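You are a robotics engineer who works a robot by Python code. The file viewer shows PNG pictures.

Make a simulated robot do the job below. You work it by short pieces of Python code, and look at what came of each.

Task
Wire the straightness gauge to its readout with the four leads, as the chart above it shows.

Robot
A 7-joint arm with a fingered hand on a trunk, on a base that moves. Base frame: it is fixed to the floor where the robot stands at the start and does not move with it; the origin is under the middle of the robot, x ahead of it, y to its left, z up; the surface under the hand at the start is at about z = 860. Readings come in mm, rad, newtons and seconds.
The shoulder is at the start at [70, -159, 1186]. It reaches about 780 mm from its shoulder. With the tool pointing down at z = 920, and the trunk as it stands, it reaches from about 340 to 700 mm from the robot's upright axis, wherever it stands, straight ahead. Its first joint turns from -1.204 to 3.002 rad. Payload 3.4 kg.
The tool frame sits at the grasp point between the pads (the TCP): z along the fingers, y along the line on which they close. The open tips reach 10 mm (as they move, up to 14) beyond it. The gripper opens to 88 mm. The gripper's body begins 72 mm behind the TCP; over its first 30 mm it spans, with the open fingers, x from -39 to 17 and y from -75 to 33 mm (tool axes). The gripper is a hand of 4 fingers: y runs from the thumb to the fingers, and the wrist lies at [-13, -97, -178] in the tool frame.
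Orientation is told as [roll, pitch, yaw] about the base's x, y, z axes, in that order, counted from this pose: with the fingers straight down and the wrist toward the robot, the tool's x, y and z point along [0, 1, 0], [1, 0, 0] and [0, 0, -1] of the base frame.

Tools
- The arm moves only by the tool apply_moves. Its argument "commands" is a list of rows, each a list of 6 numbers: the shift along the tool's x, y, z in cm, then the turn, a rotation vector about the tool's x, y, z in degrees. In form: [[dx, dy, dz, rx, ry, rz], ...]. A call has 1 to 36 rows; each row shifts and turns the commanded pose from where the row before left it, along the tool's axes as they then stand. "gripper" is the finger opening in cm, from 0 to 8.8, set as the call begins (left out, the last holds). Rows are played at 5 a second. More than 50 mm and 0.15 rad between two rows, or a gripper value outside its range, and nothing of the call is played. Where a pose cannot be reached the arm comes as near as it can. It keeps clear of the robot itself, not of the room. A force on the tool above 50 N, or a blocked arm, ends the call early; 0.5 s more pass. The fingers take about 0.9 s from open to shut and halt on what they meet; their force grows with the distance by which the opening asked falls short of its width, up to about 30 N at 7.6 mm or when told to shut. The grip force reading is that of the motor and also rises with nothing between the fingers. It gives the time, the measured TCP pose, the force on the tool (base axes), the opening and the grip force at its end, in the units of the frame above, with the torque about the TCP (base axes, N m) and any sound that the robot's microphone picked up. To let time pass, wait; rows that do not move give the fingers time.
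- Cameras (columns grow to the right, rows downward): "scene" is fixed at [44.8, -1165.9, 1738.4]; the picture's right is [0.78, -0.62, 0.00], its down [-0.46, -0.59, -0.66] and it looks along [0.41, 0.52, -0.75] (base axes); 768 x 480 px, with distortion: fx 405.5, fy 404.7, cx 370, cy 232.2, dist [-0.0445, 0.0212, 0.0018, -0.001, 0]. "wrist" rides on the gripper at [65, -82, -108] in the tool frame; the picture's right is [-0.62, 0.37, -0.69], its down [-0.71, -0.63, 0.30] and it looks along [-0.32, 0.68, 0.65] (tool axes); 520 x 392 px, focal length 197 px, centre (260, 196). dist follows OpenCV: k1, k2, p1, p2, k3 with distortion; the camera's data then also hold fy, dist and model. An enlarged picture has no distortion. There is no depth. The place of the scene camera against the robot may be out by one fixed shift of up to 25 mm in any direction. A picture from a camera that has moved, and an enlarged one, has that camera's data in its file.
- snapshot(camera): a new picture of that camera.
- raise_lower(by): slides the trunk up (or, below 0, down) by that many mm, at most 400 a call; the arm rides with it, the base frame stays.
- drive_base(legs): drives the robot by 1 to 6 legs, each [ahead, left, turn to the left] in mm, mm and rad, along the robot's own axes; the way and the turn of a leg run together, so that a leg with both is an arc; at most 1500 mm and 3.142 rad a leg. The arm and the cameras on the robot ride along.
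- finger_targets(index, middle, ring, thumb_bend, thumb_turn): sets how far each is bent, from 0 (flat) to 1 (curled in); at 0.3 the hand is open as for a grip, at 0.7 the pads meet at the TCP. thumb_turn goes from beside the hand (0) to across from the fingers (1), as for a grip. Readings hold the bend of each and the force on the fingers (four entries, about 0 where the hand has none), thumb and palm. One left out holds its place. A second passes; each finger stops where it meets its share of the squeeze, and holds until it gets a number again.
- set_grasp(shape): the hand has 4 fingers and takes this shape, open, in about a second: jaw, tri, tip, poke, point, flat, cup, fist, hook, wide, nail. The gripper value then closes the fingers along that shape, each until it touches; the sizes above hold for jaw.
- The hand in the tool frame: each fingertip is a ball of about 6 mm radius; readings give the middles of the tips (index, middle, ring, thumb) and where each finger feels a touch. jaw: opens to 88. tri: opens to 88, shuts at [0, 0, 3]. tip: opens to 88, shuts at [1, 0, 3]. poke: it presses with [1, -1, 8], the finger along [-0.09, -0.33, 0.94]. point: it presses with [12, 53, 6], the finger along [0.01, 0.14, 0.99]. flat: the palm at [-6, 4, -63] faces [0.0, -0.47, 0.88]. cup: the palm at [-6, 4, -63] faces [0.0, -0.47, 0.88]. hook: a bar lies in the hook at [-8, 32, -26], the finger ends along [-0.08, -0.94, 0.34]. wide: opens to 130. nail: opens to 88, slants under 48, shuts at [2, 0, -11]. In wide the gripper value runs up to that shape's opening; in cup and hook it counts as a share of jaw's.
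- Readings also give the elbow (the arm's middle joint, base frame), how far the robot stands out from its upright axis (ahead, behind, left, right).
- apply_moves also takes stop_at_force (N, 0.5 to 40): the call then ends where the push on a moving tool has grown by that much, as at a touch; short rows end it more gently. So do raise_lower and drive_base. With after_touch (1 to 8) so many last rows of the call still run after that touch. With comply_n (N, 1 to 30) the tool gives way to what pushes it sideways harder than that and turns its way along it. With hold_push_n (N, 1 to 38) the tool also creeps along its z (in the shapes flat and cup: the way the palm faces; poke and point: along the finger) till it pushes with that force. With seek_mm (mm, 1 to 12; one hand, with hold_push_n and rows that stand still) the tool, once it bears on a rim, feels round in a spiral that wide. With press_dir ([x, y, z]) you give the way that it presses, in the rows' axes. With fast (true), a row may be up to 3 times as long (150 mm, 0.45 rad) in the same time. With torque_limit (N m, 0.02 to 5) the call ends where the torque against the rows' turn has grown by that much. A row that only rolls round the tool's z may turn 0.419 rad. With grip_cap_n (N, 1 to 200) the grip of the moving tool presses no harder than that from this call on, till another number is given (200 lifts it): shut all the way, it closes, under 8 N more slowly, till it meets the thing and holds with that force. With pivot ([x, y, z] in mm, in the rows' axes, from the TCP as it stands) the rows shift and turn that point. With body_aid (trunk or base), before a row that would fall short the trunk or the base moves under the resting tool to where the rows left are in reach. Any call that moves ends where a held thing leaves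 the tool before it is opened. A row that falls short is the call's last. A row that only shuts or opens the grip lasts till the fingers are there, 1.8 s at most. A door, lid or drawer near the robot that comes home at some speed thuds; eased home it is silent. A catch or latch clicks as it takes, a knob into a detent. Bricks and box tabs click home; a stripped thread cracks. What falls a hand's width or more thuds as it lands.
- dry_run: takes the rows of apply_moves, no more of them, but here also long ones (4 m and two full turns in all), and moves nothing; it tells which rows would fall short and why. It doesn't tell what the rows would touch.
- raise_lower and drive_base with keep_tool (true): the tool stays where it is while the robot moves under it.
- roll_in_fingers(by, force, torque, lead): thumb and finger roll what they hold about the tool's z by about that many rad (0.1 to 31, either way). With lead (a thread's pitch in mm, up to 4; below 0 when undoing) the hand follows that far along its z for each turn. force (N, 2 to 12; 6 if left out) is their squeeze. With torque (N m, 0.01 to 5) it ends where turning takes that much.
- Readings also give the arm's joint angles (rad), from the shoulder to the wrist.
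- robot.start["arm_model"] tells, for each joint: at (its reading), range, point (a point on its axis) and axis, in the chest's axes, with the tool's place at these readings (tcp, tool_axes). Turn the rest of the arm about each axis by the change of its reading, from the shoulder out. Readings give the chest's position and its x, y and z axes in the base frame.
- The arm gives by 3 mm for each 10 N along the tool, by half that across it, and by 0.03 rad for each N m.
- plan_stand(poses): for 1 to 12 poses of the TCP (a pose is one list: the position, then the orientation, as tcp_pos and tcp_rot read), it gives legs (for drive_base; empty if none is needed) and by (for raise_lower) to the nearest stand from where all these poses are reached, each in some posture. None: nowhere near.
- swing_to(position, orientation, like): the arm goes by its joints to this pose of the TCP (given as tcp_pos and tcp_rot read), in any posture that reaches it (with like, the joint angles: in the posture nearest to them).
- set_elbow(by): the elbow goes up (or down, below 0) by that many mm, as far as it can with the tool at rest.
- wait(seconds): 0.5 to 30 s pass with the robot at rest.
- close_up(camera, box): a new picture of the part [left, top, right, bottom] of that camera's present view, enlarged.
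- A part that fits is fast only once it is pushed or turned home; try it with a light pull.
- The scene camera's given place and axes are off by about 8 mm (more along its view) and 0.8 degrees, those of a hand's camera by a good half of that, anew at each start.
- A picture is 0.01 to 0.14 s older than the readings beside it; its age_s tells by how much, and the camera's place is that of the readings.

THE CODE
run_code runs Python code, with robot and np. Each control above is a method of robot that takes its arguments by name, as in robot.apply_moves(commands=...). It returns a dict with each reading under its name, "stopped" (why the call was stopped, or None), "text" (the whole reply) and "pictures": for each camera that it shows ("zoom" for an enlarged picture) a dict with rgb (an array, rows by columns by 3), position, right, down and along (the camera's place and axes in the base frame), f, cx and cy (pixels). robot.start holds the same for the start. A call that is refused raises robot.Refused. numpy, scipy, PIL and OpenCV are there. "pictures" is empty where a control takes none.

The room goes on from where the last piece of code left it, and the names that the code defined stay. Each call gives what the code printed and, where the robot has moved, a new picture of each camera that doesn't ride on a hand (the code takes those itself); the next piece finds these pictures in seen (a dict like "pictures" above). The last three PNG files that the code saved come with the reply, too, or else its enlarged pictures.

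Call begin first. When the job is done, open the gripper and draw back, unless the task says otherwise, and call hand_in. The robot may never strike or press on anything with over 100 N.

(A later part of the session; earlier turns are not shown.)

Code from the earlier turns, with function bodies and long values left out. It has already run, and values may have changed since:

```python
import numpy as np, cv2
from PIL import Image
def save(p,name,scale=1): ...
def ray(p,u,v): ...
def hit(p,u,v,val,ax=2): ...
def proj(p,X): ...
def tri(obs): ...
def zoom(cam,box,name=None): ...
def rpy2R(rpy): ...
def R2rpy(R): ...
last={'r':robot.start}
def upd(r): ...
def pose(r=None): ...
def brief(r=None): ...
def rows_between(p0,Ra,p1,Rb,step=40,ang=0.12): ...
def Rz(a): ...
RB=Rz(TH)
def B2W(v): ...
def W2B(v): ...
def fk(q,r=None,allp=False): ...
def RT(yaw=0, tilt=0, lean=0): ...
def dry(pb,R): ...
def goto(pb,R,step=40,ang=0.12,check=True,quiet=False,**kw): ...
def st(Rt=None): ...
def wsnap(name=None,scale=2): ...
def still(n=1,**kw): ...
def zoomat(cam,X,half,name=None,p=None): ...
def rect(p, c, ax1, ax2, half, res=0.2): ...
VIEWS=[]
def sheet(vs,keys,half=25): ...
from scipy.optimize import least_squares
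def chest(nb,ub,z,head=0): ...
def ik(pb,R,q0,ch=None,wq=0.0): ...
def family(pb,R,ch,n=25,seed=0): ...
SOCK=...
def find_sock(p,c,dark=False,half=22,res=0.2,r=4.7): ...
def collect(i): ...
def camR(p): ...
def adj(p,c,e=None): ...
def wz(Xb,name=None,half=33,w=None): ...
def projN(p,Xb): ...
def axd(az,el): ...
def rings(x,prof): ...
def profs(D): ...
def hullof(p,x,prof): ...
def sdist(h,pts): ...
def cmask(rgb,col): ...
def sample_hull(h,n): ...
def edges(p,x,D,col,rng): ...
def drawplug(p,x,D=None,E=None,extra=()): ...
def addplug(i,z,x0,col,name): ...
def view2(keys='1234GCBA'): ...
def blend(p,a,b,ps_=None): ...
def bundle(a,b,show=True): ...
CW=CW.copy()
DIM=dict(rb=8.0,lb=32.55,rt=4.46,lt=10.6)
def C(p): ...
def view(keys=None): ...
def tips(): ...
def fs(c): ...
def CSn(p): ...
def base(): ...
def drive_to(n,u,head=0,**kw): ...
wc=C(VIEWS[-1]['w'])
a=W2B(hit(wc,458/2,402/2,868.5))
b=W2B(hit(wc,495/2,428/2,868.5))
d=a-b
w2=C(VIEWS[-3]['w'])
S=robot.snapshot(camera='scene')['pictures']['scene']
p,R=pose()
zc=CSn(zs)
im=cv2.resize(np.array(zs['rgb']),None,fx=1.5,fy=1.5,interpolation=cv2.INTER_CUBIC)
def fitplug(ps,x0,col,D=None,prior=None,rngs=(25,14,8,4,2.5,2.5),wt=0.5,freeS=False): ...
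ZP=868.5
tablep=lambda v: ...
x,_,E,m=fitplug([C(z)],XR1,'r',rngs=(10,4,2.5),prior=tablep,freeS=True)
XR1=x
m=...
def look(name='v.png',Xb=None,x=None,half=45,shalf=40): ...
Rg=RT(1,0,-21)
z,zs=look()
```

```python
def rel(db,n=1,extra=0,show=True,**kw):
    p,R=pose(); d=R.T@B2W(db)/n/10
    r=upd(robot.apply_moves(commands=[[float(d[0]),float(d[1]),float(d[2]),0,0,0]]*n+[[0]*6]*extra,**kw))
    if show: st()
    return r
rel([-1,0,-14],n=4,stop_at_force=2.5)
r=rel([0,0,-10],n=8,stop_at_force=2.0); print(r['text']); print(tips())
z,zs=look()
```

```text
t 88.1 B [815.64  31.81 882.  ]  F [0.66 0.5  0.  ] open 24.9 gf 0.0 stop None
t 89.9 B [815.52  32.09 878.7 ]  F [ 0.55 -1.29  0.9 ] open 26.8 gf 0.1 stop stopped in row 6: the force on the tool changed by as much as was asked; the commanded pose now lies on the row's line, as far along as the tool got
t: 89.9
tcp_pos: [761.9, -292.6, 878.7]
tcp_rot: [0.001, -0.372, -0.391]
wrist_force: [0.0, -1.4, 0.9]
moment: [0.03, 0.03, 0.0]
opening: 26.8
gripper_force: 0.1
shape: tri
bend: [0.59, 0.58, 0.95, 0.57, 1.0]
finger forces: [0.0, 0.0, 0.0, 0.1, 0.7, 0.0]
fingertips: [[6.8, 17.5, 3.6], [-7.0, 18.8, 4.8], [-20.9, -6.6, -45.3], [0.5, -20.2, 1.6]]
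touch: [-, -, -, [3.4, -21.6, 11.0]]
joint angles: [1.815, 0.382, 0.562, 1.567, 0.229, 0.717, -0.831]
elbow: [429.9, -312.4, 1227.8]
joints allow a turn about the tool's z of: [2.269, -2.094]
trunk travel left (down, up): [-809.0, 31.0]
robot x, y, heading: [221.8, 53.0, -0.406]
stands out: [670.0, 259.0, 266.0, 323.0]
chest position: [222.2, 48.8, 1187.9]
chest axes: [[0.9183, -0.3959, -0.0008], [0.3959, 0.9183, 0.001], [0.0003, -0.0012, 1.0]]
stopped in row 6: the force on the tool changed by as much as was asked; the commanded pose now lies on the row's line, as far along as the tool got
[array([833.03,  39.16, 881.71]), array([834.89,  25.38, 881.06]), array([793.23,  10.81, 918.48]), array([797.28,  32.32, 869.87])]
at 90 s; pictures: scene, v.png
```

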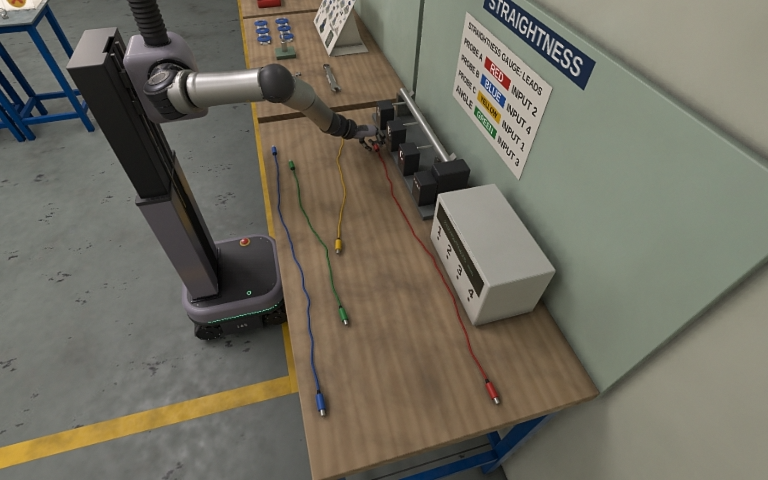

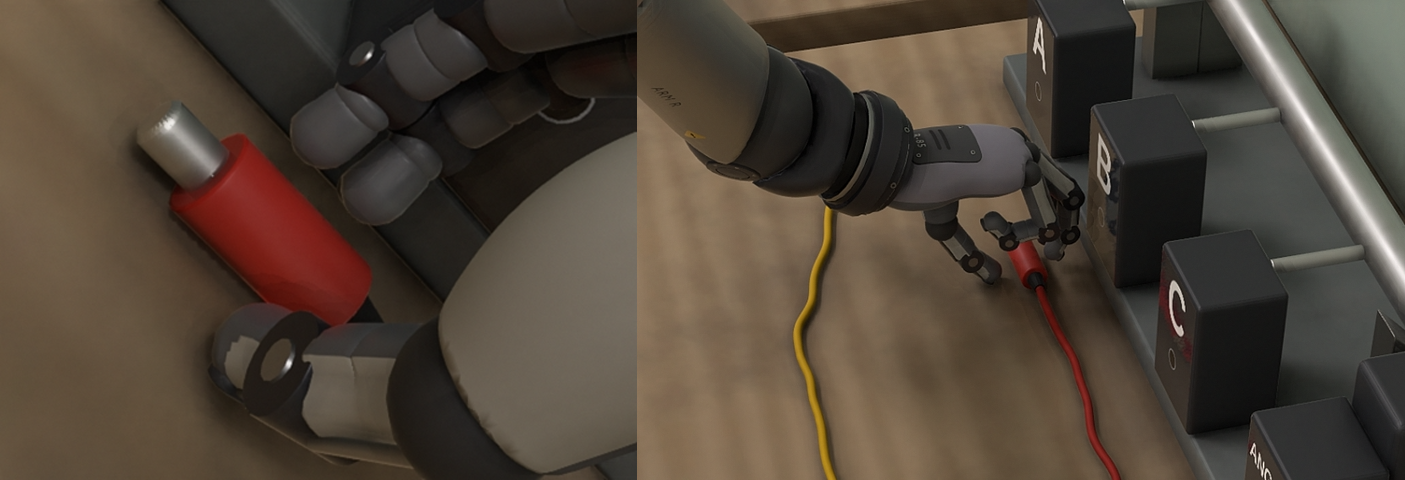

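```python
rel([0,0,20],n=2)
r=upd(robot.finger_targets(thumb_turn=0.55,thumb_bend=0.57)); print(r['text']); print(tips())
z,zs=look()
```

```text
t 90.8 B [814.39  31.93 896.2 ]  F [ 0.12 -0.28 -0.8 ] open 26.8 gf 0.0 stop None
t: 92.2
tcp_pos: [761.1, -292.1, 896.3]
tcp_rot: [0.001, -0.372, -0.391]
wrist_force: [0.2, -0.4, 0.0]
mean force: [-0.42, 0.03, 0.01]
moment: [-0.03, 0.03, -0.02]
opening: 41.9
gripper_force: 0.1
shape: fingers
bend: [0.59, 0.58, 0.95, 0.56, 0.63]
finger forces: [0.0, 0.1, 0.0, 0.0, 0.0, 0.0]
fingertips: [[6.8, 17.5, 3.6], [-7.0, 18.8, 4.8], [-20.9, -6.6, -45.3], [45.9, -21.9, -6.5]]
joint angles: [1.878, 0.386, 0.55, 1.607, 0.271, 0.71, -0.852]
elbow: [426.1, -307.7, 1243.0]
trunk travel left (down, up): [-809.0, 31.0]
robot x, y, heading: [221.8, 53.0, -0.406]
stands out: [670.0, 259.0, 266.0, 325.0]
chest position: [222.4, 48.8, 1187.9]
chest axes: [[0.9183, -0.3959, -0.0009], [0.3959, 0.9183, 0.001], [0.0004, -0.0013, 1.0]]
[array([832.09,  39.3 , 899.31]), array([833.95,  25.53, 898.66]), array([792.3 ,  10.95, 936.08]), array([791.12,  77.78, 894.44])]
at 92 s; pictures: scene, v.png
```

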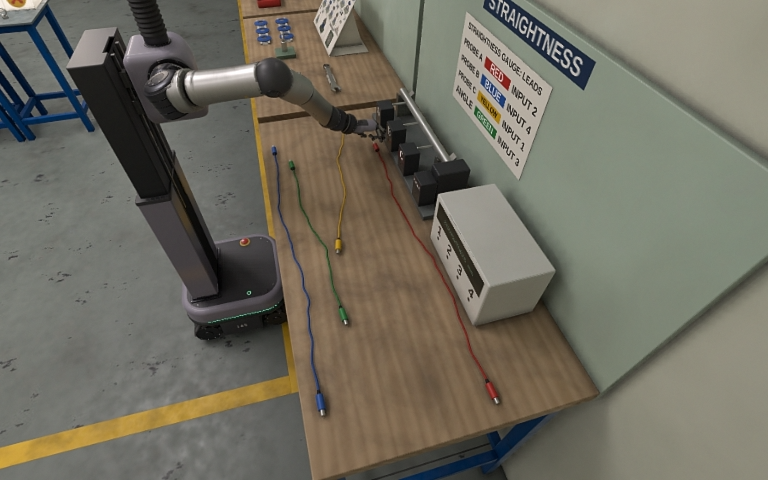

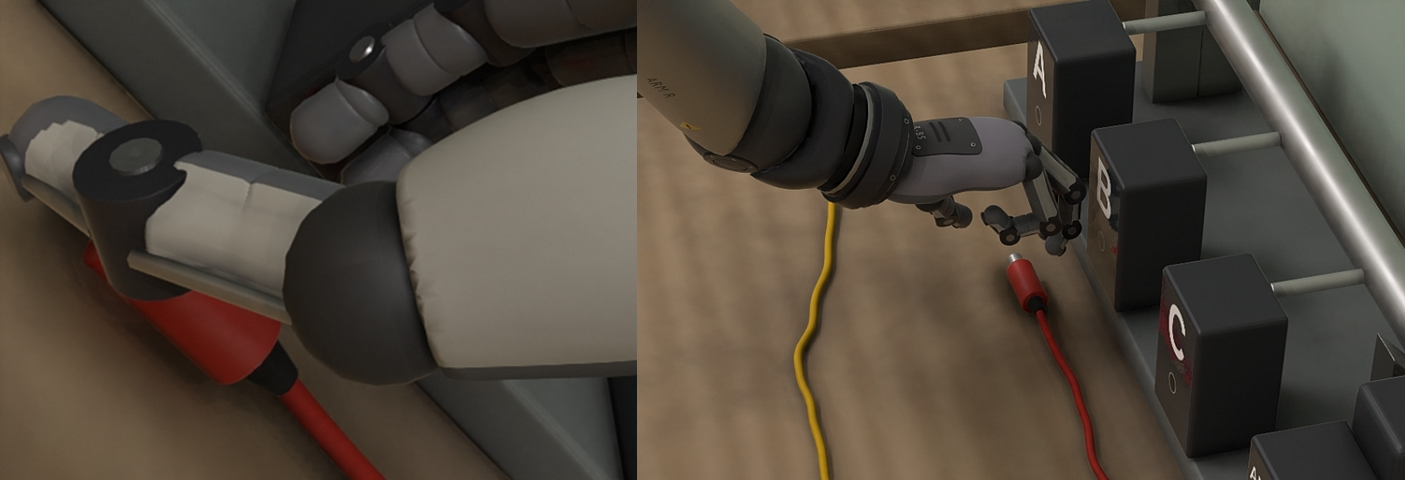

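```python
r=upd(robot.finger_targets(thumb_turn=0.3,thumb_bend=0.62)); print(tips())
def touch(): 
    t=[l for l in last['r']['text'].split('\n') if l.startswith(('touch','finger forces','sound','heard'))]; print(t)
r=rel([1.5,0,-16],n=4,stop_at_force=2.5); touch()
if not r['stopped']: r=rel([0,0,-13],n=10,stop_at_force=2.5); touch()
print(tips()); z,zs=look()
```

```text
[array([832.09,  39.3 , 899.31]), array([833.95,  25.53, 898.66]), array([792.3 ,  10.95, 936.08]), array([796.32,  96.44, 915.06])]
t 94.5 B [816.6   32.12 881.3 ]  F [-0.26 -0.66  0.8 ] open 57.3 gf 0.0 stop None
['finger forces: [0.0, 0.0, 0.0, 0.0, 0.1, 0.1]']
t 97.1 B [816.97  31.51 866.8 ]  F [ 0.5  -0.66 -0.4 ] open 56.9 gf 0.1 stop None
['finger forces: [0.1, 0.0, 0.1, 0.0, 0.1, 0.0]']
[array([834.47,  38.58, 869.81]), array([836.33,  24.81, 869.16]), array([794.68,  10.23, 906.58]), array([798.54,  98.92, 888.31])]
at 97 s; pictures: scene, v.png
```

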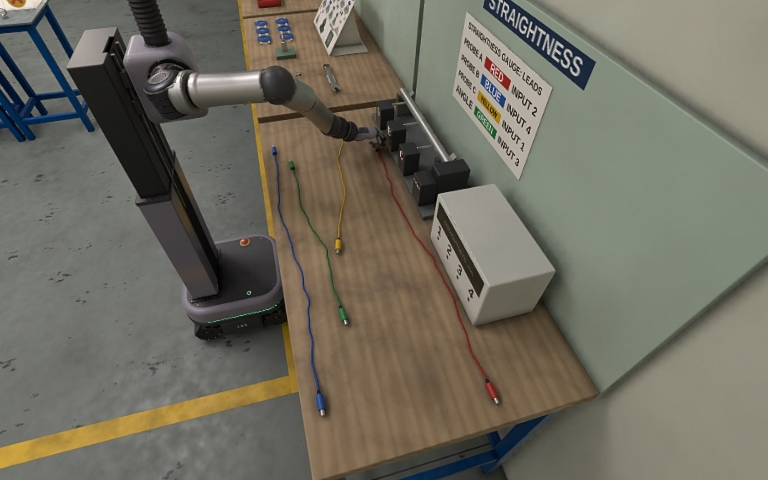

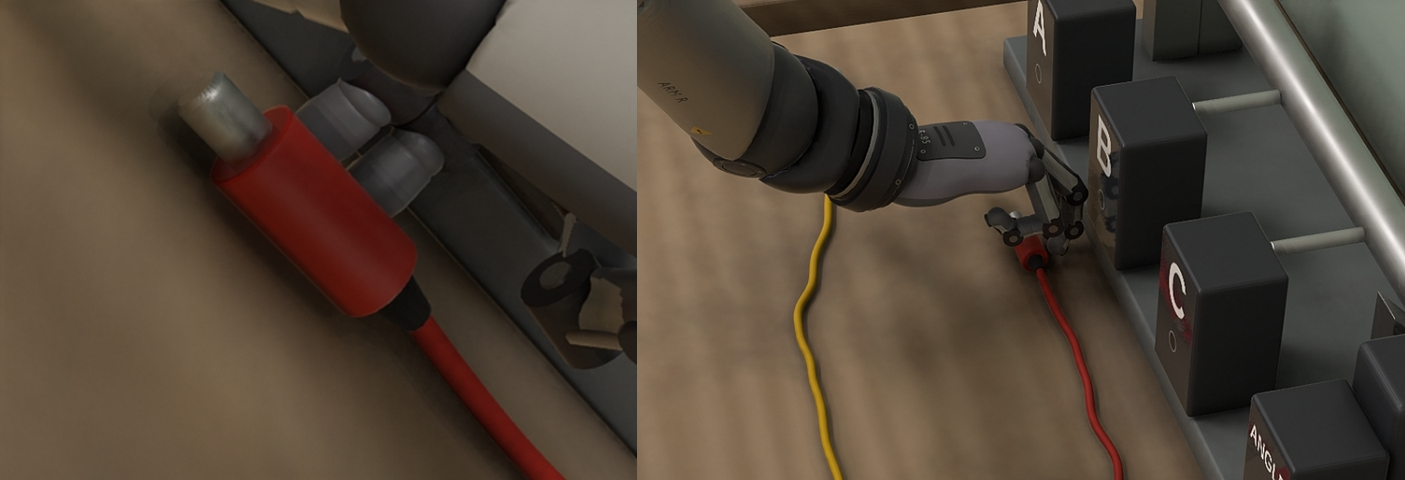

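```python
r=rel([-45,0,0],n=10,stop_at_force=4); touch()
rel([3,0,2]); rel([0,0,50],n=3)
upd(robot.set_grasp(shape='tri')); still(3,gripper=3.4)
z,zs=look(Xb=[775,33,868])
```

```text
t 99.6 B [773.37  31.39 868.2 ]  F [-0.5  -0.87 -0.3 ] open 55.8 gf 0.4 stop None
['finger forces: [0.0, 0.1, 0.0, 0.1, 0.1, 0.0]']
t 100.4 B [775.22  32.4  870.5 ]  F [ 0.29 -0.42 -0.6 ] open 55.2 gf 0.1 stop None
t 101.6 B [775.66  32.15 921.  ]  F [-0.53  0.21 -0.1 ] open 55.6 gf 0.0 stop None
at 104 s; pictures: scene, v.png
```

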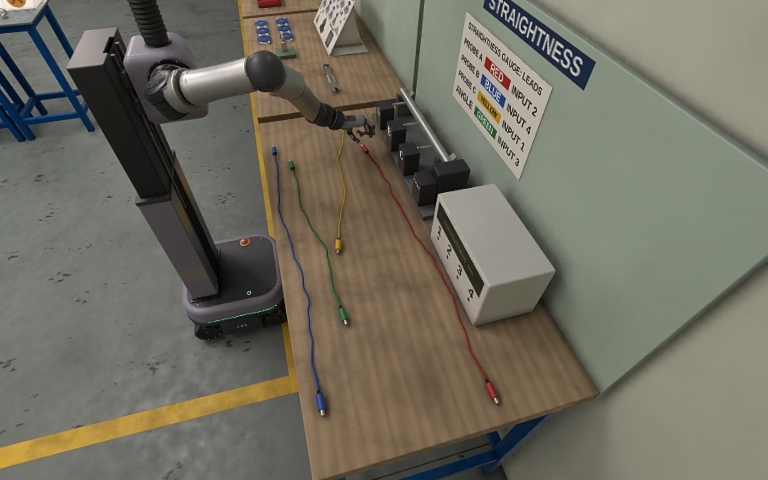

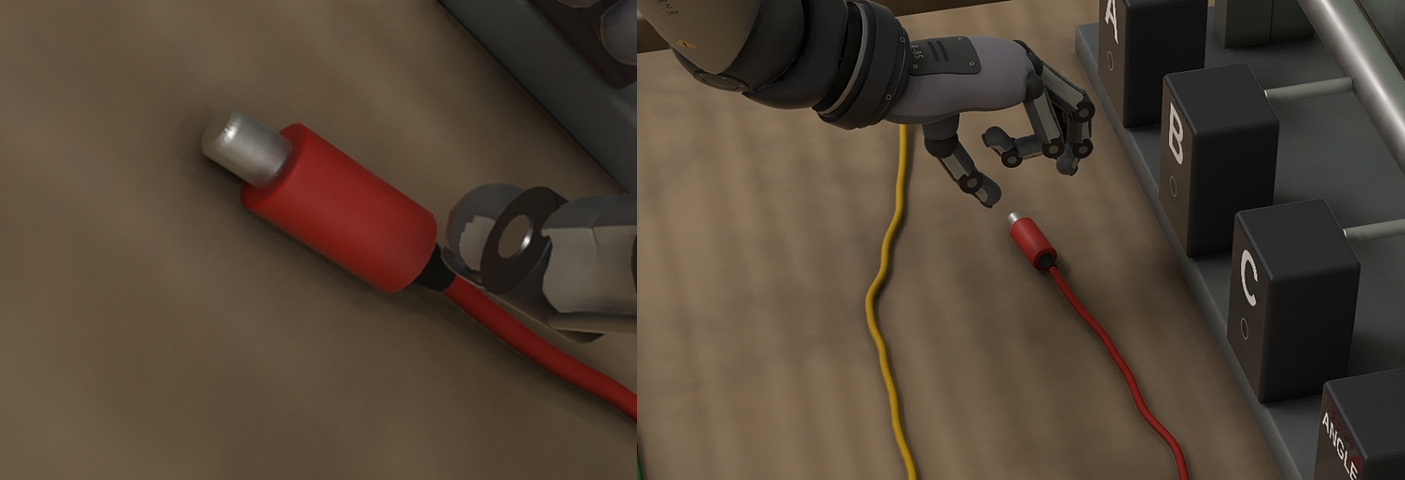

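```python
def blobs(p,col,zp=ZP,near=None):
    M=cmask(p['rgb'],col); 
    dist=np.linalg.norm(B2W(near)-p['position']); k=int(max(3,p['f']/dist*9))|1
    Mo=cv2.morphologyEx(cv2.morphologyEx(M,cv2.MORPH_CLOSE,np.ones((3,3),np.uint8)),cv2.MORPH_OPEN,cv2.getStructuringElement(cv2.MORPH_ELLIPSE,(k,k)))
    n,lab,stt,cen=cv2.connectedComponentsWithStats(Mo); out=[]
    for i in range(1,n):
        c=W2B(hit(p,*cen[i],zp)); out.append((np.linalg.norm(c-near),c,lab==i))
    out.sort(key=lambda a:a[0]); return out
def locate(col,near,az,name=None,half=40):
    near=np.array(near,float); w=wsnap()
    for it in range(2):
        z=wz(near,half=half,w=w); zc=C(z); b=blobs(zc,col,near=near)
        if not b: print('no blob'); save(z,'fail.png'); return None
        _,c,m=b[0]
        if np.linalg.norm(c-near)<8: break
        near=c
    ys,xs=np.nonzero(m); idx=np.linspace(0,len(xs)-1,300).astype(int)
    P=np.array([W2B(hit(zc,xs[i],ys[i],ZP))[:2] for i in idx]); ev,V=np.linalg.eigh(np.cov(P.T)); d=V[:,1]
    a0=np.radians(az); best=None
    if d@[np.cos(a0),np.sin(a0)]<0: d=-d
    for aa in (np.arctan2(d[1],d[0]),a0):
        x0=[*(c+axd(aa,0)*DIM['lb']/2),aa,0]
        x,_,E,mm=fitplug([zc],x0,col,rngs=(25,14,8,4,2.5,2.5),prior=tablep,freeS=True)
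        sc=len(E[0][0])-100*mm
        if best is None or sc>best[0]: best=(sc,x,mm,len(E[0][0]))
    _,x,mm,n=best
    print('plug front',x[:3],'az',round(np.degrees(x[3]),1),'bias',round(x[5],2),'med',round(mm,2),'n',n)
    if name: Image.fromarray(drawplug(zc,x)).save(name)
    return x
def grasp_pose(x,tilt=15,back=19.5,lean=0):
    az=np.degrees(x[3]); yaw=(az-90+90+180)%360-180-90   # tool x along the plug
    yaw=(az-90+270)%360-270
    R=RT(yaw,tilt,lean); g=x[:3]-axd(x[3],0)*back
    tcp=g-W2B(R@np.array([0,0,2.8])); return tcp,R,yaw
x=locate('r',[778,33,868.5],105,'a.png')
tcp,Rg,yaw=grasp_pose(x); print(tcp,yaw)
r=goto(tcp+[0,0,30],Rg,gripper=3.0); print(last['r']['joint angles'])
x=locate('r',x[:3]-axd(x[3],0)*16,np.degrees(x[3]),'b.png')
```

```text
plug front [779.92  47.89 868.52] az 100.3 bias -0.07 med 0.16 n 142
[783.52  27.99 871.22] 10.256558899522759
t 105.9 B [782.25  26.93 899.2 ] roterr(deg,B) [-0.03  0.23  0.17] F [0.34 0.47 0.  ] open 30.7 gf 0.1 stop None
[2.032, 0.353, 0.323, 1.491, 0.534, -0.052, -0.909]
plug front [777.25  47.62 868.49] az 100.1 bias -0.77 med 0.21 n 102
at 106 s; pictures: scene, a.png, b.png
```

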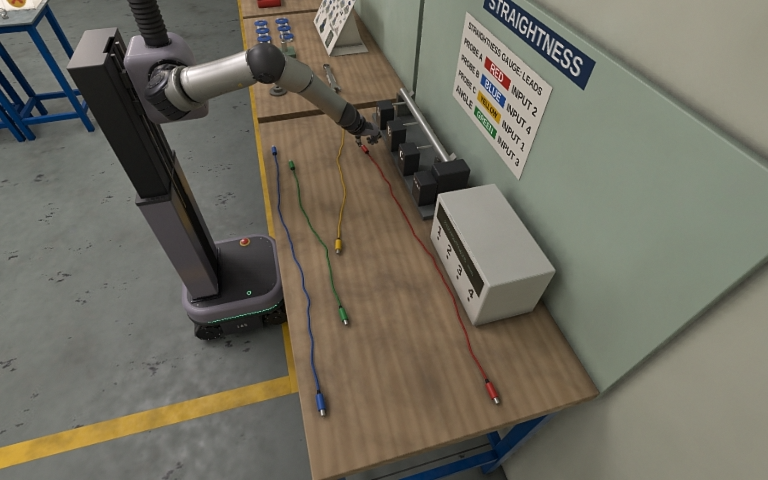

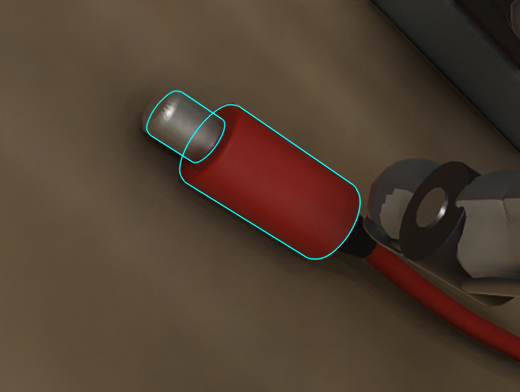

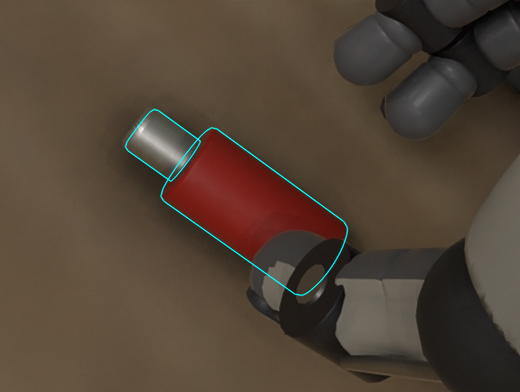

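```python
r=upd(robot.raise_lower(by=-90,keep_tool=True)); st(); print(r['joint angles'],r['elbow'])
x=locate('r',x[:3]-axd(x[3],0)*16,np.degrees(x[3]),'b.png')
tcp,Rg,yaw=grasp_pose(x); print(tcp,yaw)
goto(tcp+[0,0,8],Rg,step=8)
r=rel([0,0,-10],n=10,stop_at_force=1.5); touch(); print(tips())
z,zs=look(x=x)
```

```text
t 107.7 B [781.9   28.52 900.4 ]  F [ 0.34 -0.29 -0.3 ] open 30.7 gf 0.0 stop None
[2.302, 0.229, 0.161, 1.571, 0.627, -0.211, -0.815] [406.7, -266.7, 1258.9]
plug front [777.8   49.09 868.49] az 100.2 bias -0.62 med 0.14 n 105
[781.37  29.18 871.2 ] 10.177423190624268
t 108.8 B [782.86  28.06 877.8 ] roterr(deg,B) [-0.14 -0.14  0.19] F [1.06 0.57 0.3 ] open 30.7 gf 0.1 stop None
t 111.1 B [781.98  27.57 872.5 ]  F [-0.77 -0.22  0.6 ] open 30.6 gf 0.0 stop stopped in row 9: the force on the tool changed by as much as was asked; the commanded pose now lies on the row's line, as far along as the tool got
['finger forces: [0.2, 1.3, 0.0, 0.0, 0.0, 0.0]', 'touch: [-, [-11.5, 18.6, 9.9], -, -]']
[array([801.38,  38.8 , 871.77]), array([804.36,  25.31, 868.84]), array([781.1 ,  -4.92, 910.92]), array([759.92,  24.26, 870.55])]
at 111 s; pictures: scene, b.png, v.png
```

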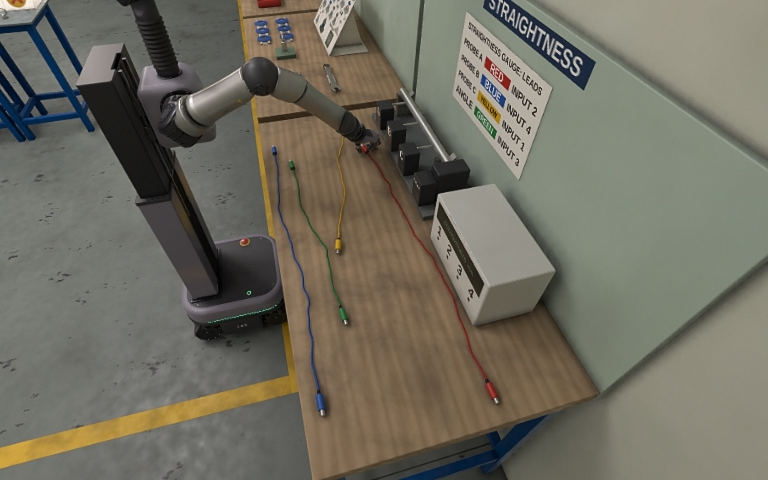

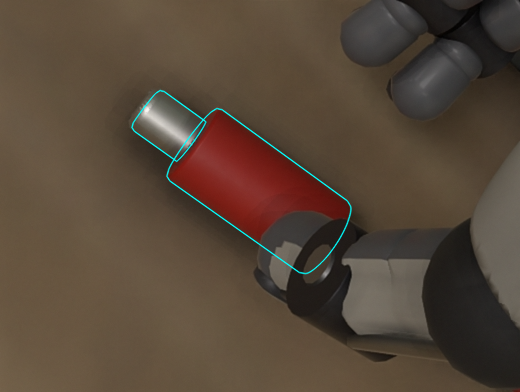

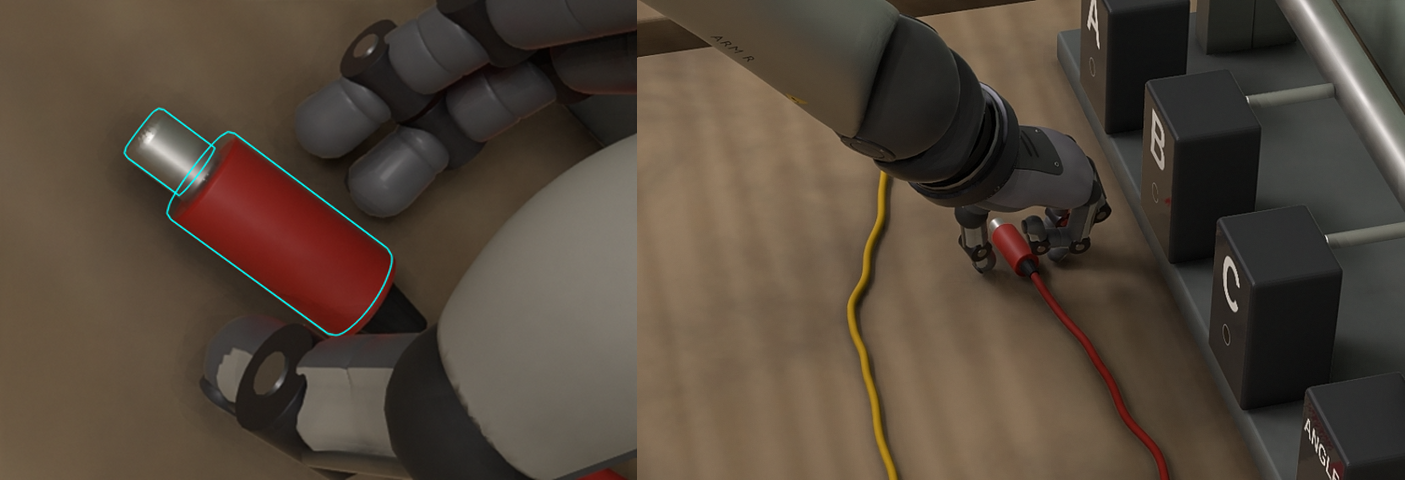

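```python
r=still(5,gripper=0,grip_cap_n=6); st(); touch(); print(r['fingertips'])
r=still(4,gripper=0,grip_cap_n=200); st(); touch(); print(r['fingertips'])
r=rel([0,0,40],n=5); touch(); print(r['fingertips'])
z,zs=look(half=33)
```

```text
t 113.5 B [781.93  27.44 872.5 ]  F [-0.24  0.55  1.  ] open 10.6 gf 5.9 stop None
['finger forces: [4.0, 2.8, 0.0, 0.0, 6.0, 0.0]', 'touch: [[6.7, 5.2, 4.9], [-7.8, 4.8, 3.4], -, [-0.3, -11.4, 2.8]]']
[[7.3, 8.2, 4.2], [-7.7, 9.2, 3.5], [-21.3, -5.0, -53.1], [0.0, -14.3, 1.5]]
t 114.3 B [781.73  28.66 873.3 ]  F [0.33 0.25 3.5 ] open 6.3 gf 29.9 stop None
['finger forces: [15.5, 12.9, 0.0, 0.0, 29.1, 0.1]', 'touch: [[6.9, 4.2, 4.0], [-8.3, 5.6, 3.2], -, [0.4, -9.9, 2.8]]']
[[8.7, 8.0, 3.3], [-7.7, 9.2, 3.5], [-21.3, -3.8, -55.3], [0.8, -12.9, 1.6]]
t 115.8 B [782.02  27.48 912.9 ]  F [-0.51 -0.33 -0.3 ] open 6.1 gf 30.0 stop None
['finger forces: [13.4, 14.4, 0.0, 0.1, 27.9, 0.0]', 'touch: [[7.0, 5.0, 4.5], [-7.3, 6.0, 3.3], -, [0.8, -9.4, 2.9]]']
[[7.5, 6.7, 4.0], [-6.7, 8.7, 2.9], [-21.4, -3.2, -55.2], [0.8, -12.9, 1.6]]
at 116 s; pictures: scene, v.png
```

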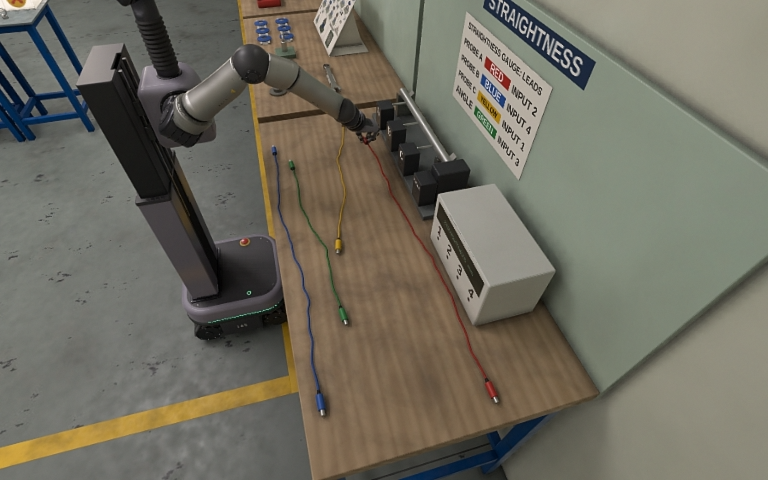

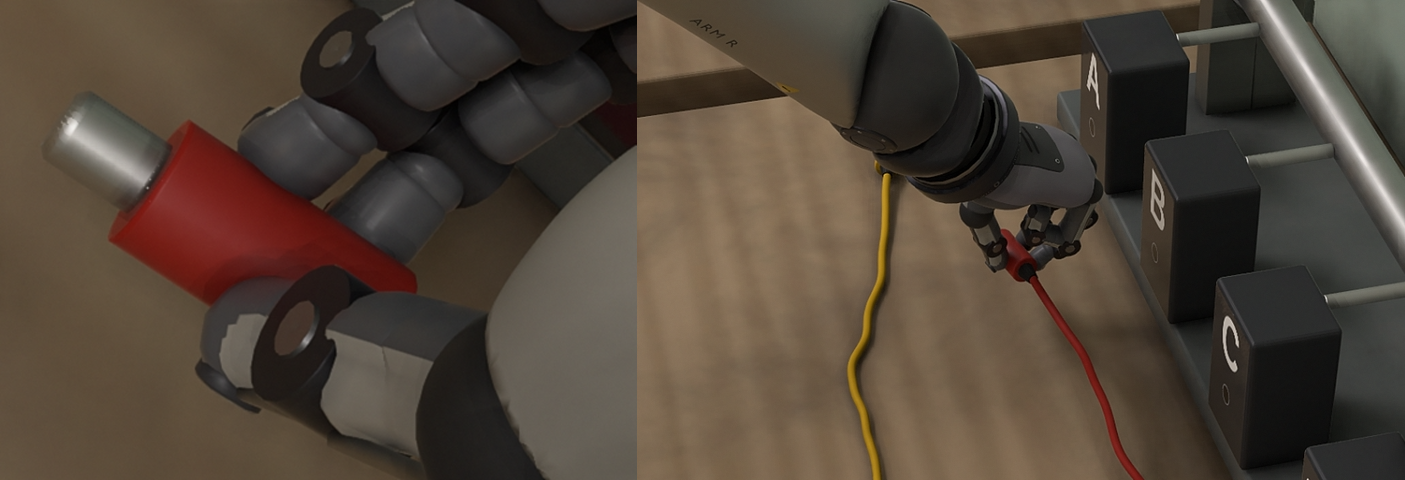

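```python
import re
DIM=dict(rb=8.0,lb=32.55,rt=4.46,lt=11.8)
def profs(D):
    rb,lb,rt,lt=D['rb'],D['lb'],D['rt'],D['lt']; e=1.2;k=e*0.293; g=2.6
    return ([(0,rb-e),(-k,rb-k),(-e,rb),(-lb+e,rb),(-lb+k,rb-k),(-lb,rb-e)],[(0,rt)]+[(lt-g+g*np.sin(t),rt-g+g*np.cos(t)) for t in np.linspace(0,np.pi/2,5)])
def touches():
    t=[l for l in last['r']['text'].split('\n') if l.startswith('touch')]
    if not t: return [None]*4
    return eval(t[0][6:].replace('-,','None,').replace('-]','None]'))
def x2tool(x):
    p,R=pose(); return R.T@(B2W(x[:3])-p), R.T@B2W(axd(x[3],x[4]))
def tool2x(F,a,ps_=None):
    p,R=ps_ or pose(); d=W2B(R@a); return np.r_[W2B(p+R@F),np.arctan2(d[1],d[0]),np.arcsin(d[2])]
def Ct(z): return adj(blend(z,1,1),CW)   # camera tied rigidly to the TCP reading
def inhand(col,F0=None,a0=None,name='h.png',tilt=15,rngs=(25,14,8,4,2.5,2.5),usetouch=True):
    if a0 is None: a0=np.array([np.cos(np.radians(tilt)),0,np.sin(np.radians(tilt))])
    if F0 is None: F0=np.array([0,-2,3.8])+a0*19.5
    x0=tool2x(F0,a0); z=wz(x0[:3]-axd(x0[3],x0[4])*8,half=33); zc=Ct(z); T=[np.array(t) for t in touches()[:4] if t is not None]
    def prior(v):
        F,a=x2tool(v); out=[(v[5]+0.4)*3,(a[2]-a0[2])*12]
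        if usetouch:
            for t in T:
                d=t-F; out.append((np.linalg.norm(d-a*(d@a))-7.6)*1.5)
        return np.array(out)
    x,_,E,m=fitplug([zc],x0,col,prior=prior,rngs=rngs,freeS=True,wt=0.7)
    F,a=x2tool(x); g=F-a*(F@a)
    print('in hand: front',F,'axis',a,'pitch',np.degrees(np.arcsin(a[2])).round(1),'yaw',np.degrees(np.arctan2(a[1],a[0])).round(1),'foot',g,'bias',round(x[5],2),'med',round(m,2),'n',len(E[0][0]),len(E[0][1]))
    print('  bench: front',x[:3],'az',np.degrees(x[3]).round(1),'el',np.degrees(x[4]).round(1))
    if name: Image.fromarray(cv2.resize(drawplug(zc,x),None,fx=1.5,fy=1.5,interpolation=cv2.INTER_CUBIC)).save(name)
    return F,a
print(touches())
F,a=inhand('r',usetouch=False); F,a=inhand('r')
```

```text
[[7.0, 5.0, 4.5], [-7.3, 6.0, 3.3], None, [0.8, -9.4, 2.9]]
in hand: front [17.64 -2.35 11.1 ] axis [ 0.96 -0.05  0.26] pitch 15.3 yaw -2.7 foot [-1.66 -1.43  5.81] bias -0.36 med 0.25 n 81 29
  bench: front [776.14  46.64 906.68] az 103.0 el -0.5
in hand: front [17.87 -2.25 11.33] axis [ 0.95 -0.01  0.31] pitch 18.2 yaw -0.7 foot [-1.64 -2.    4.91] bias -0.48 med 0.25 n 83 27
  bench: front [776.19  46.93 906.52] az 101.1 el -3.4
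at 116 s; pictures: h.png
```

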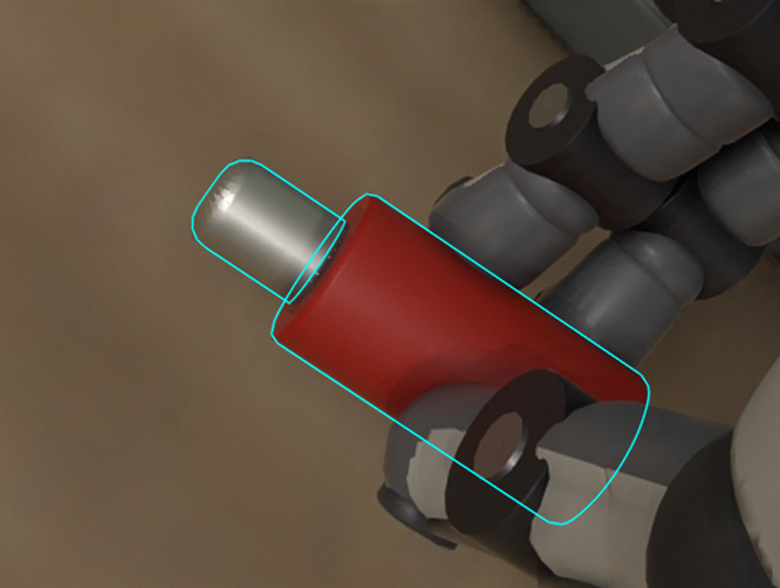

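```python
rel([0,0,-32],n=4)
rel([0,0,-10],n=8,stop_at_force=1.5)
still(3,gripper=2.8); rel([0,0,60],n=3)
goto([720,20,1000],RT(-10,0))
drive_to(183,-320); drive_to(183,-720)
print(last['r']['joint angles']); st()
S=robot.snapshot(camera='scene')['pictures']['scene']
w=wsnap('w.png')
```

```text
t 117.0 B [782.22  27.02 880.2 ]  F [ 0.45 -0.03 -0.6 ] open 6.1 gf 29.7 stop None
t 119.2 B [781.39  28.95 873.3 ]  F [0.13 0.71 0.5 ] open 5.7 gf 29.8 stop stopped in row 8: the force on the tool changed by as much as was asked; the commanded pose now lies on the row's line, as far along as the tool got
t 122.4 B [782.18  27.88 933.6 ]  F [ 0.33  1.01 -0.2 ] open 28.0 gf 0.1 stop None
t 125.4 B [720.21  19.85 997.9 ] roterr(deg,B) [ 0.35 -0.   -0.08] F [-0.38 -0.38  0.6 ] open 28.0 gf 0.1 stop None
base [ 181.83 -320.44   -0.01] stop None
base [ 184.69 -719.55    0.  ] stop None
[2.611, 0.407, 0.487, 1.899, -1.449, -0.709, 1.368]
t 131.4 B [ 718.99 -834.92  998.4 ]  F [ 0.51 -0.43  0.1 ] open 28.0 gf 0.1 stop None
at 131 s; pictures: scene, w.png
```

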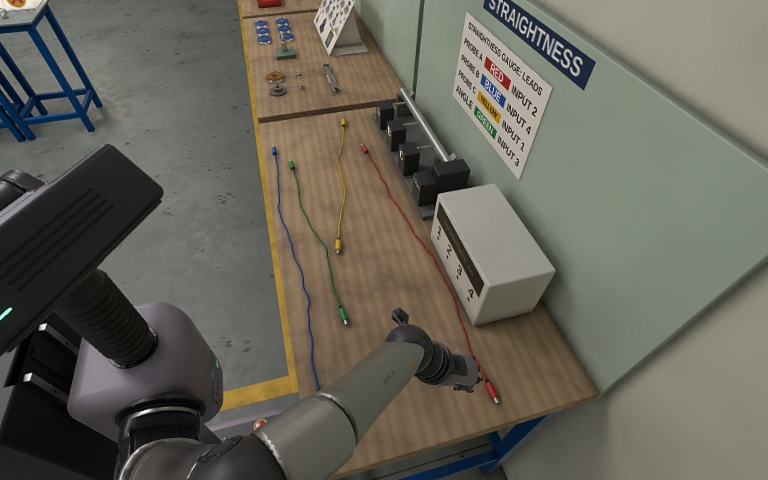

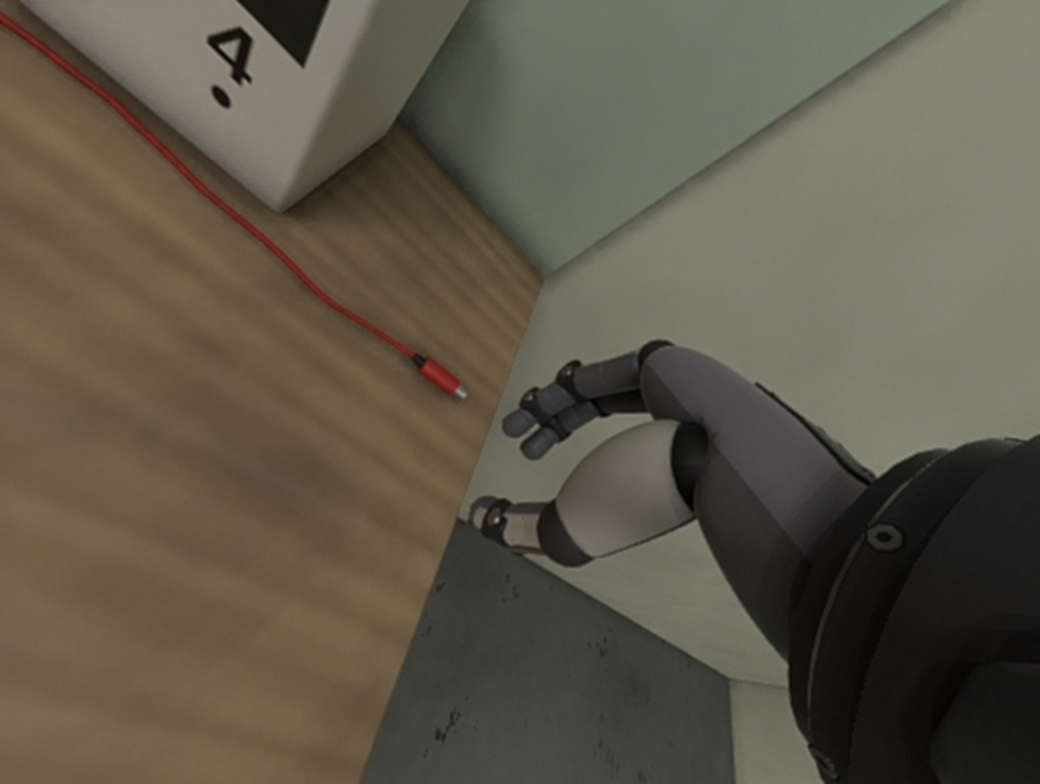

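```python
x=locate('r',[834,-831,868.5],-90,'a.png')
def grasp_pose_M(x,tilt=0,back=16):
    yaw=(np.degrees(x[3])+90+180)%360-180; R=RT(yaw,tilt); g=x[:3]-axd(x[3],0)*back
    return g-W2B(R@np.array([0,0,2.8])),R,yaw
tcp,Rg,yaw=grasp_pose_M(x); print(tcp,yaw)
r=goto(tcp+[0,0,45],Rg,gripper=3.0); print(last['r']['joint angles'])
x=locate('r',x[:3]-axd(x[3],0)*16,np.degrees(x[3]),'b.png')
```

```text
plug front [ 831.72 -851.39  868.5 ] az -89.1 bias -0.69 med 0.2 n 144
[ 831.47 -835.4   871.3 ] 0.8968156331425803
t 132.7 B [ 829.9  -833.39  915.6 ] roterr(deg,B) [-0.06 -0.   -0.15] F [ 1.12 -0.83  0.6 ] open 29.3 gf 0.1 stop None
[2.129, 0.349, 0.581, 1.361, -1.382, -0.553, 0.935]
plug front [ 831.51 -849.25  868.51] az -89.2 bias -0.08 med 0.18 n 129
at 133 s; pictures: scene, a.png, b.png
```

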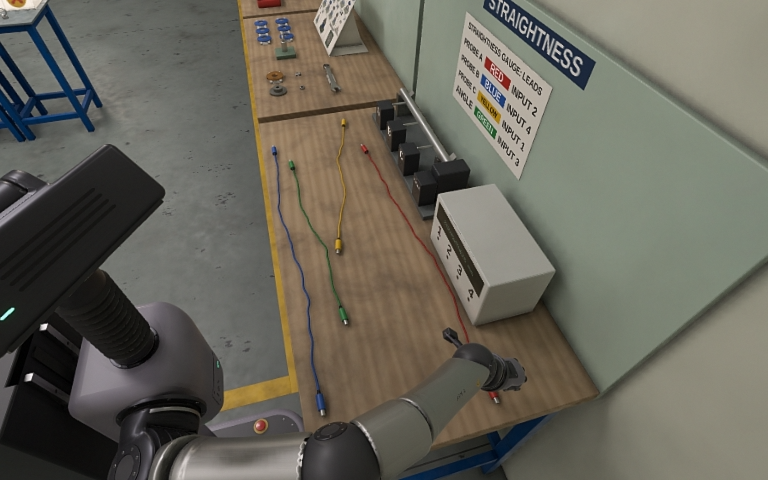

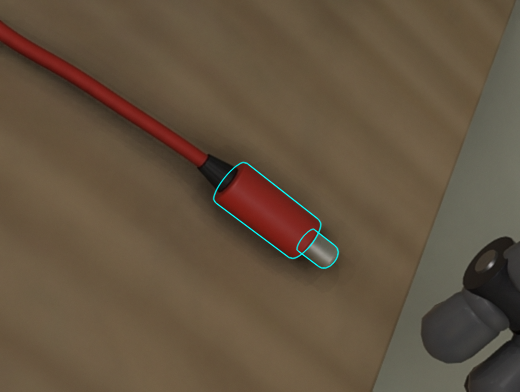

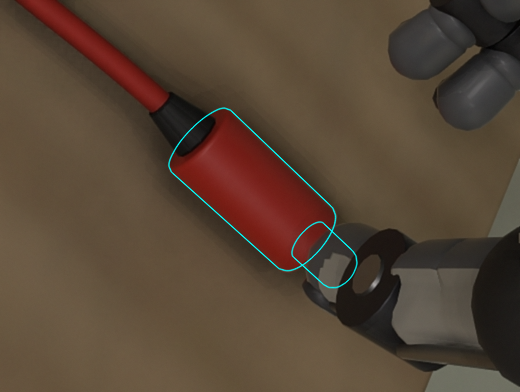

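```python
def descend_grip(tcp,Rg,lift=30,cap=200):
    tcp=np.array(tcp)+W2B(Rg@np.array([0,1.0,0]))
    r=goto(tcp+[0,0,9],Rg,step=10,stop_at_force=3)
    if r is None or r['stopped']: print('early stop'); touch(); return False
    r=rel([0,0,-12],n=10,stop_at_force=1.5); touch(); print(np.array(tips())[[0,1,3],2])
    if W2B(pose()[0])[2]>875.5: print('too high'); return False
    still(5,gripper=0,grip_cap_n=6); touch()
    still(4,gripper=0,grip_cap_n=cap)
    rel([0,0,lift],n=max(2,int(lift/8))); touch()
    return True
tcp,Rg,yaw=grasp_pose_M(x)
ok=descend_grip(tcp,Rg,lift=25,cap=15)
if ok:
    goto([760,-810,897],RT(0),step=20); touch()
    goto([680,-740,897],RT(15),step=20); touch()
    print(last['r']['joint angles'])
```

```text
t 134.5 B [ 833.79 -832.81  881.9 ] roterr(deg,B) [ 0.06 -0.11 -0.2 ] F [-0.21  0.24 -0.9 ] open 29.3 gf 0.0 stop None
t 137.2 B [ 835.63 -834.3   871.5 ]  F [-0.3  0.2  1.1] open 29.7 gf 0.0 stop stopped in row 10: the force on the tool changed by as much as was asked; the commanded pose now lies on the row's line, as far along as the tool got
['finger forces: [0.2, 0.3, 0.0, 0.0, 0.1, 0.1]', 'touch: [-, [-11.0, 18.5, 9.9], -, -]']
[867.93 868.85 868.46]
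['finger forces: [4.0, 2.4, 0.0, 0.0, 5.8, 0.0]', 'touch: [[6.6, 7.1, 4.8], [-7.5, 6.0, 2.5], -, [0.1, -10.7, 1.7]]']
t 141.1 B [ 834.72 -833.71  894.5 ]  F [-0.42 -0.29 -0.7 ] open 9.5 gf 14.7 stop None
['finger forces: [6.6, 5.8, 0.0, 0.0, 12.1, 0.1]', 'touch: [[6.9, 4.8, 3.1], [-7.5, 5.4, 1.6], -, [-0.6, -11.5, 0.8]]']
t 142.6 B [ 760.09 -810.5   898.3 ] roterr(deg,B) [0.23 0.11 0.17] F [ 1.    0.21 -1.4 ] open 9.4 gf 15.3 stop None
['finger forces: [7.0, 6.1, 0.1, 0.0, 13.1, 0.0]', 'touch: [[7.4, 4.5, 2.6], [-7.2, 5.0, 2.4], -, [0.2, -10.6, 0.8]]']
t 144.4 B [ 680.96 -739.37  897.7 ] roterr(deg,B) [ 0.13 -0.26  0.07] F [-0.07  0.41  1.4 ] open 9.4 gf 15.2 stop None
['finger forces: [6.9, 5.5, 0.1, 0.0, 12.2, 0.1]', 'touch: [[7.4, 4.4, 3.0], [-6.9, 4.8, 2.2], -, [0.0, -11.1, 1.6]]']
[2.403, 0.251, 0.524, 2.026, -2.012, -0.45, 1.719]
at 144 s; pictures: scene
```

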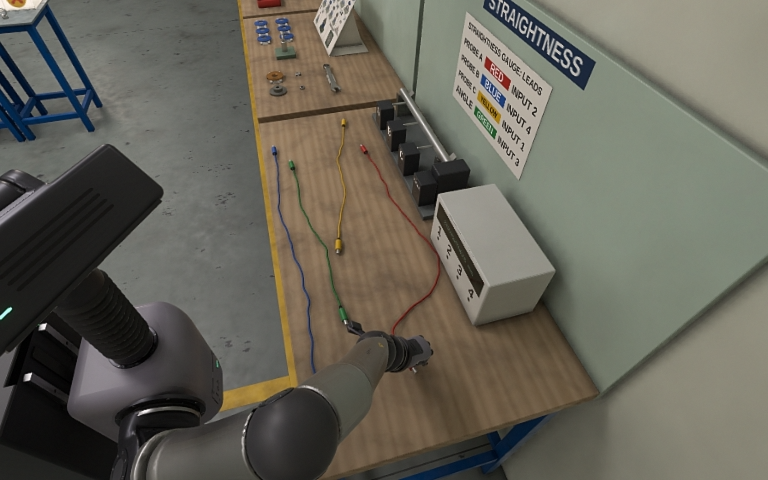

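```python
goto([660,-690,895],RT(40),step=20); touch(); print(last['r']['joint angles'])
def putdown(open_=2.8,up=60):
    zc=W2B(pose()[0])[2]
    if zc>881: rel([0,0,879-zc],n=max(1,int((zc-879)/8)))
    rel([0,0,-10],n=8,stop_at_force=1.5)
    still(4,gripper=open_); rel([0,0,up],n=3)
putdown()
w=wsnap('w.png')
```

```text
t 149.9 B [ 658.17 -691.15  893.9 ] roterr(deg,B) [-0.15  0.09 -0.01] F [-0.81 -0.13 -0.5 ] open 8.7 gf 14.3 stop None
['finger forces: [7.8, 5.9, 0.0, 0.0, 13.9, 0.0]', 'touch: [[5.8, 3.9, 2.5], [-7.2, 5.7, 3.1], -, [-1.1, -10.9, 1.9]]']
[2.412, 0.154, 0.508, 1.99, -2.005, -0.147, 1.442]
t 150.6 B [ 659.49 -691.45  881.1 ]  F [ 0.85  0.8  -1.7 ] open 8.7 gf 15.2 stop None
t 151.3 B [ 660.01 -689.38  879.3 ]  F [-0.3  0.2 -0.7] open 8.7 gf 14.9 stop stopped in row 1: the force on the tool changed by as much as was asked; the commanded pose now lies on the row's line, as far along as the tool got
t 155.0 B [ 658.02 -692.08  941.2 ]  F [ 0.43 -0.25  0.7 ] open 30.0 gf 0.0 stop None
at 155 s; pictures: scene, w.png
```

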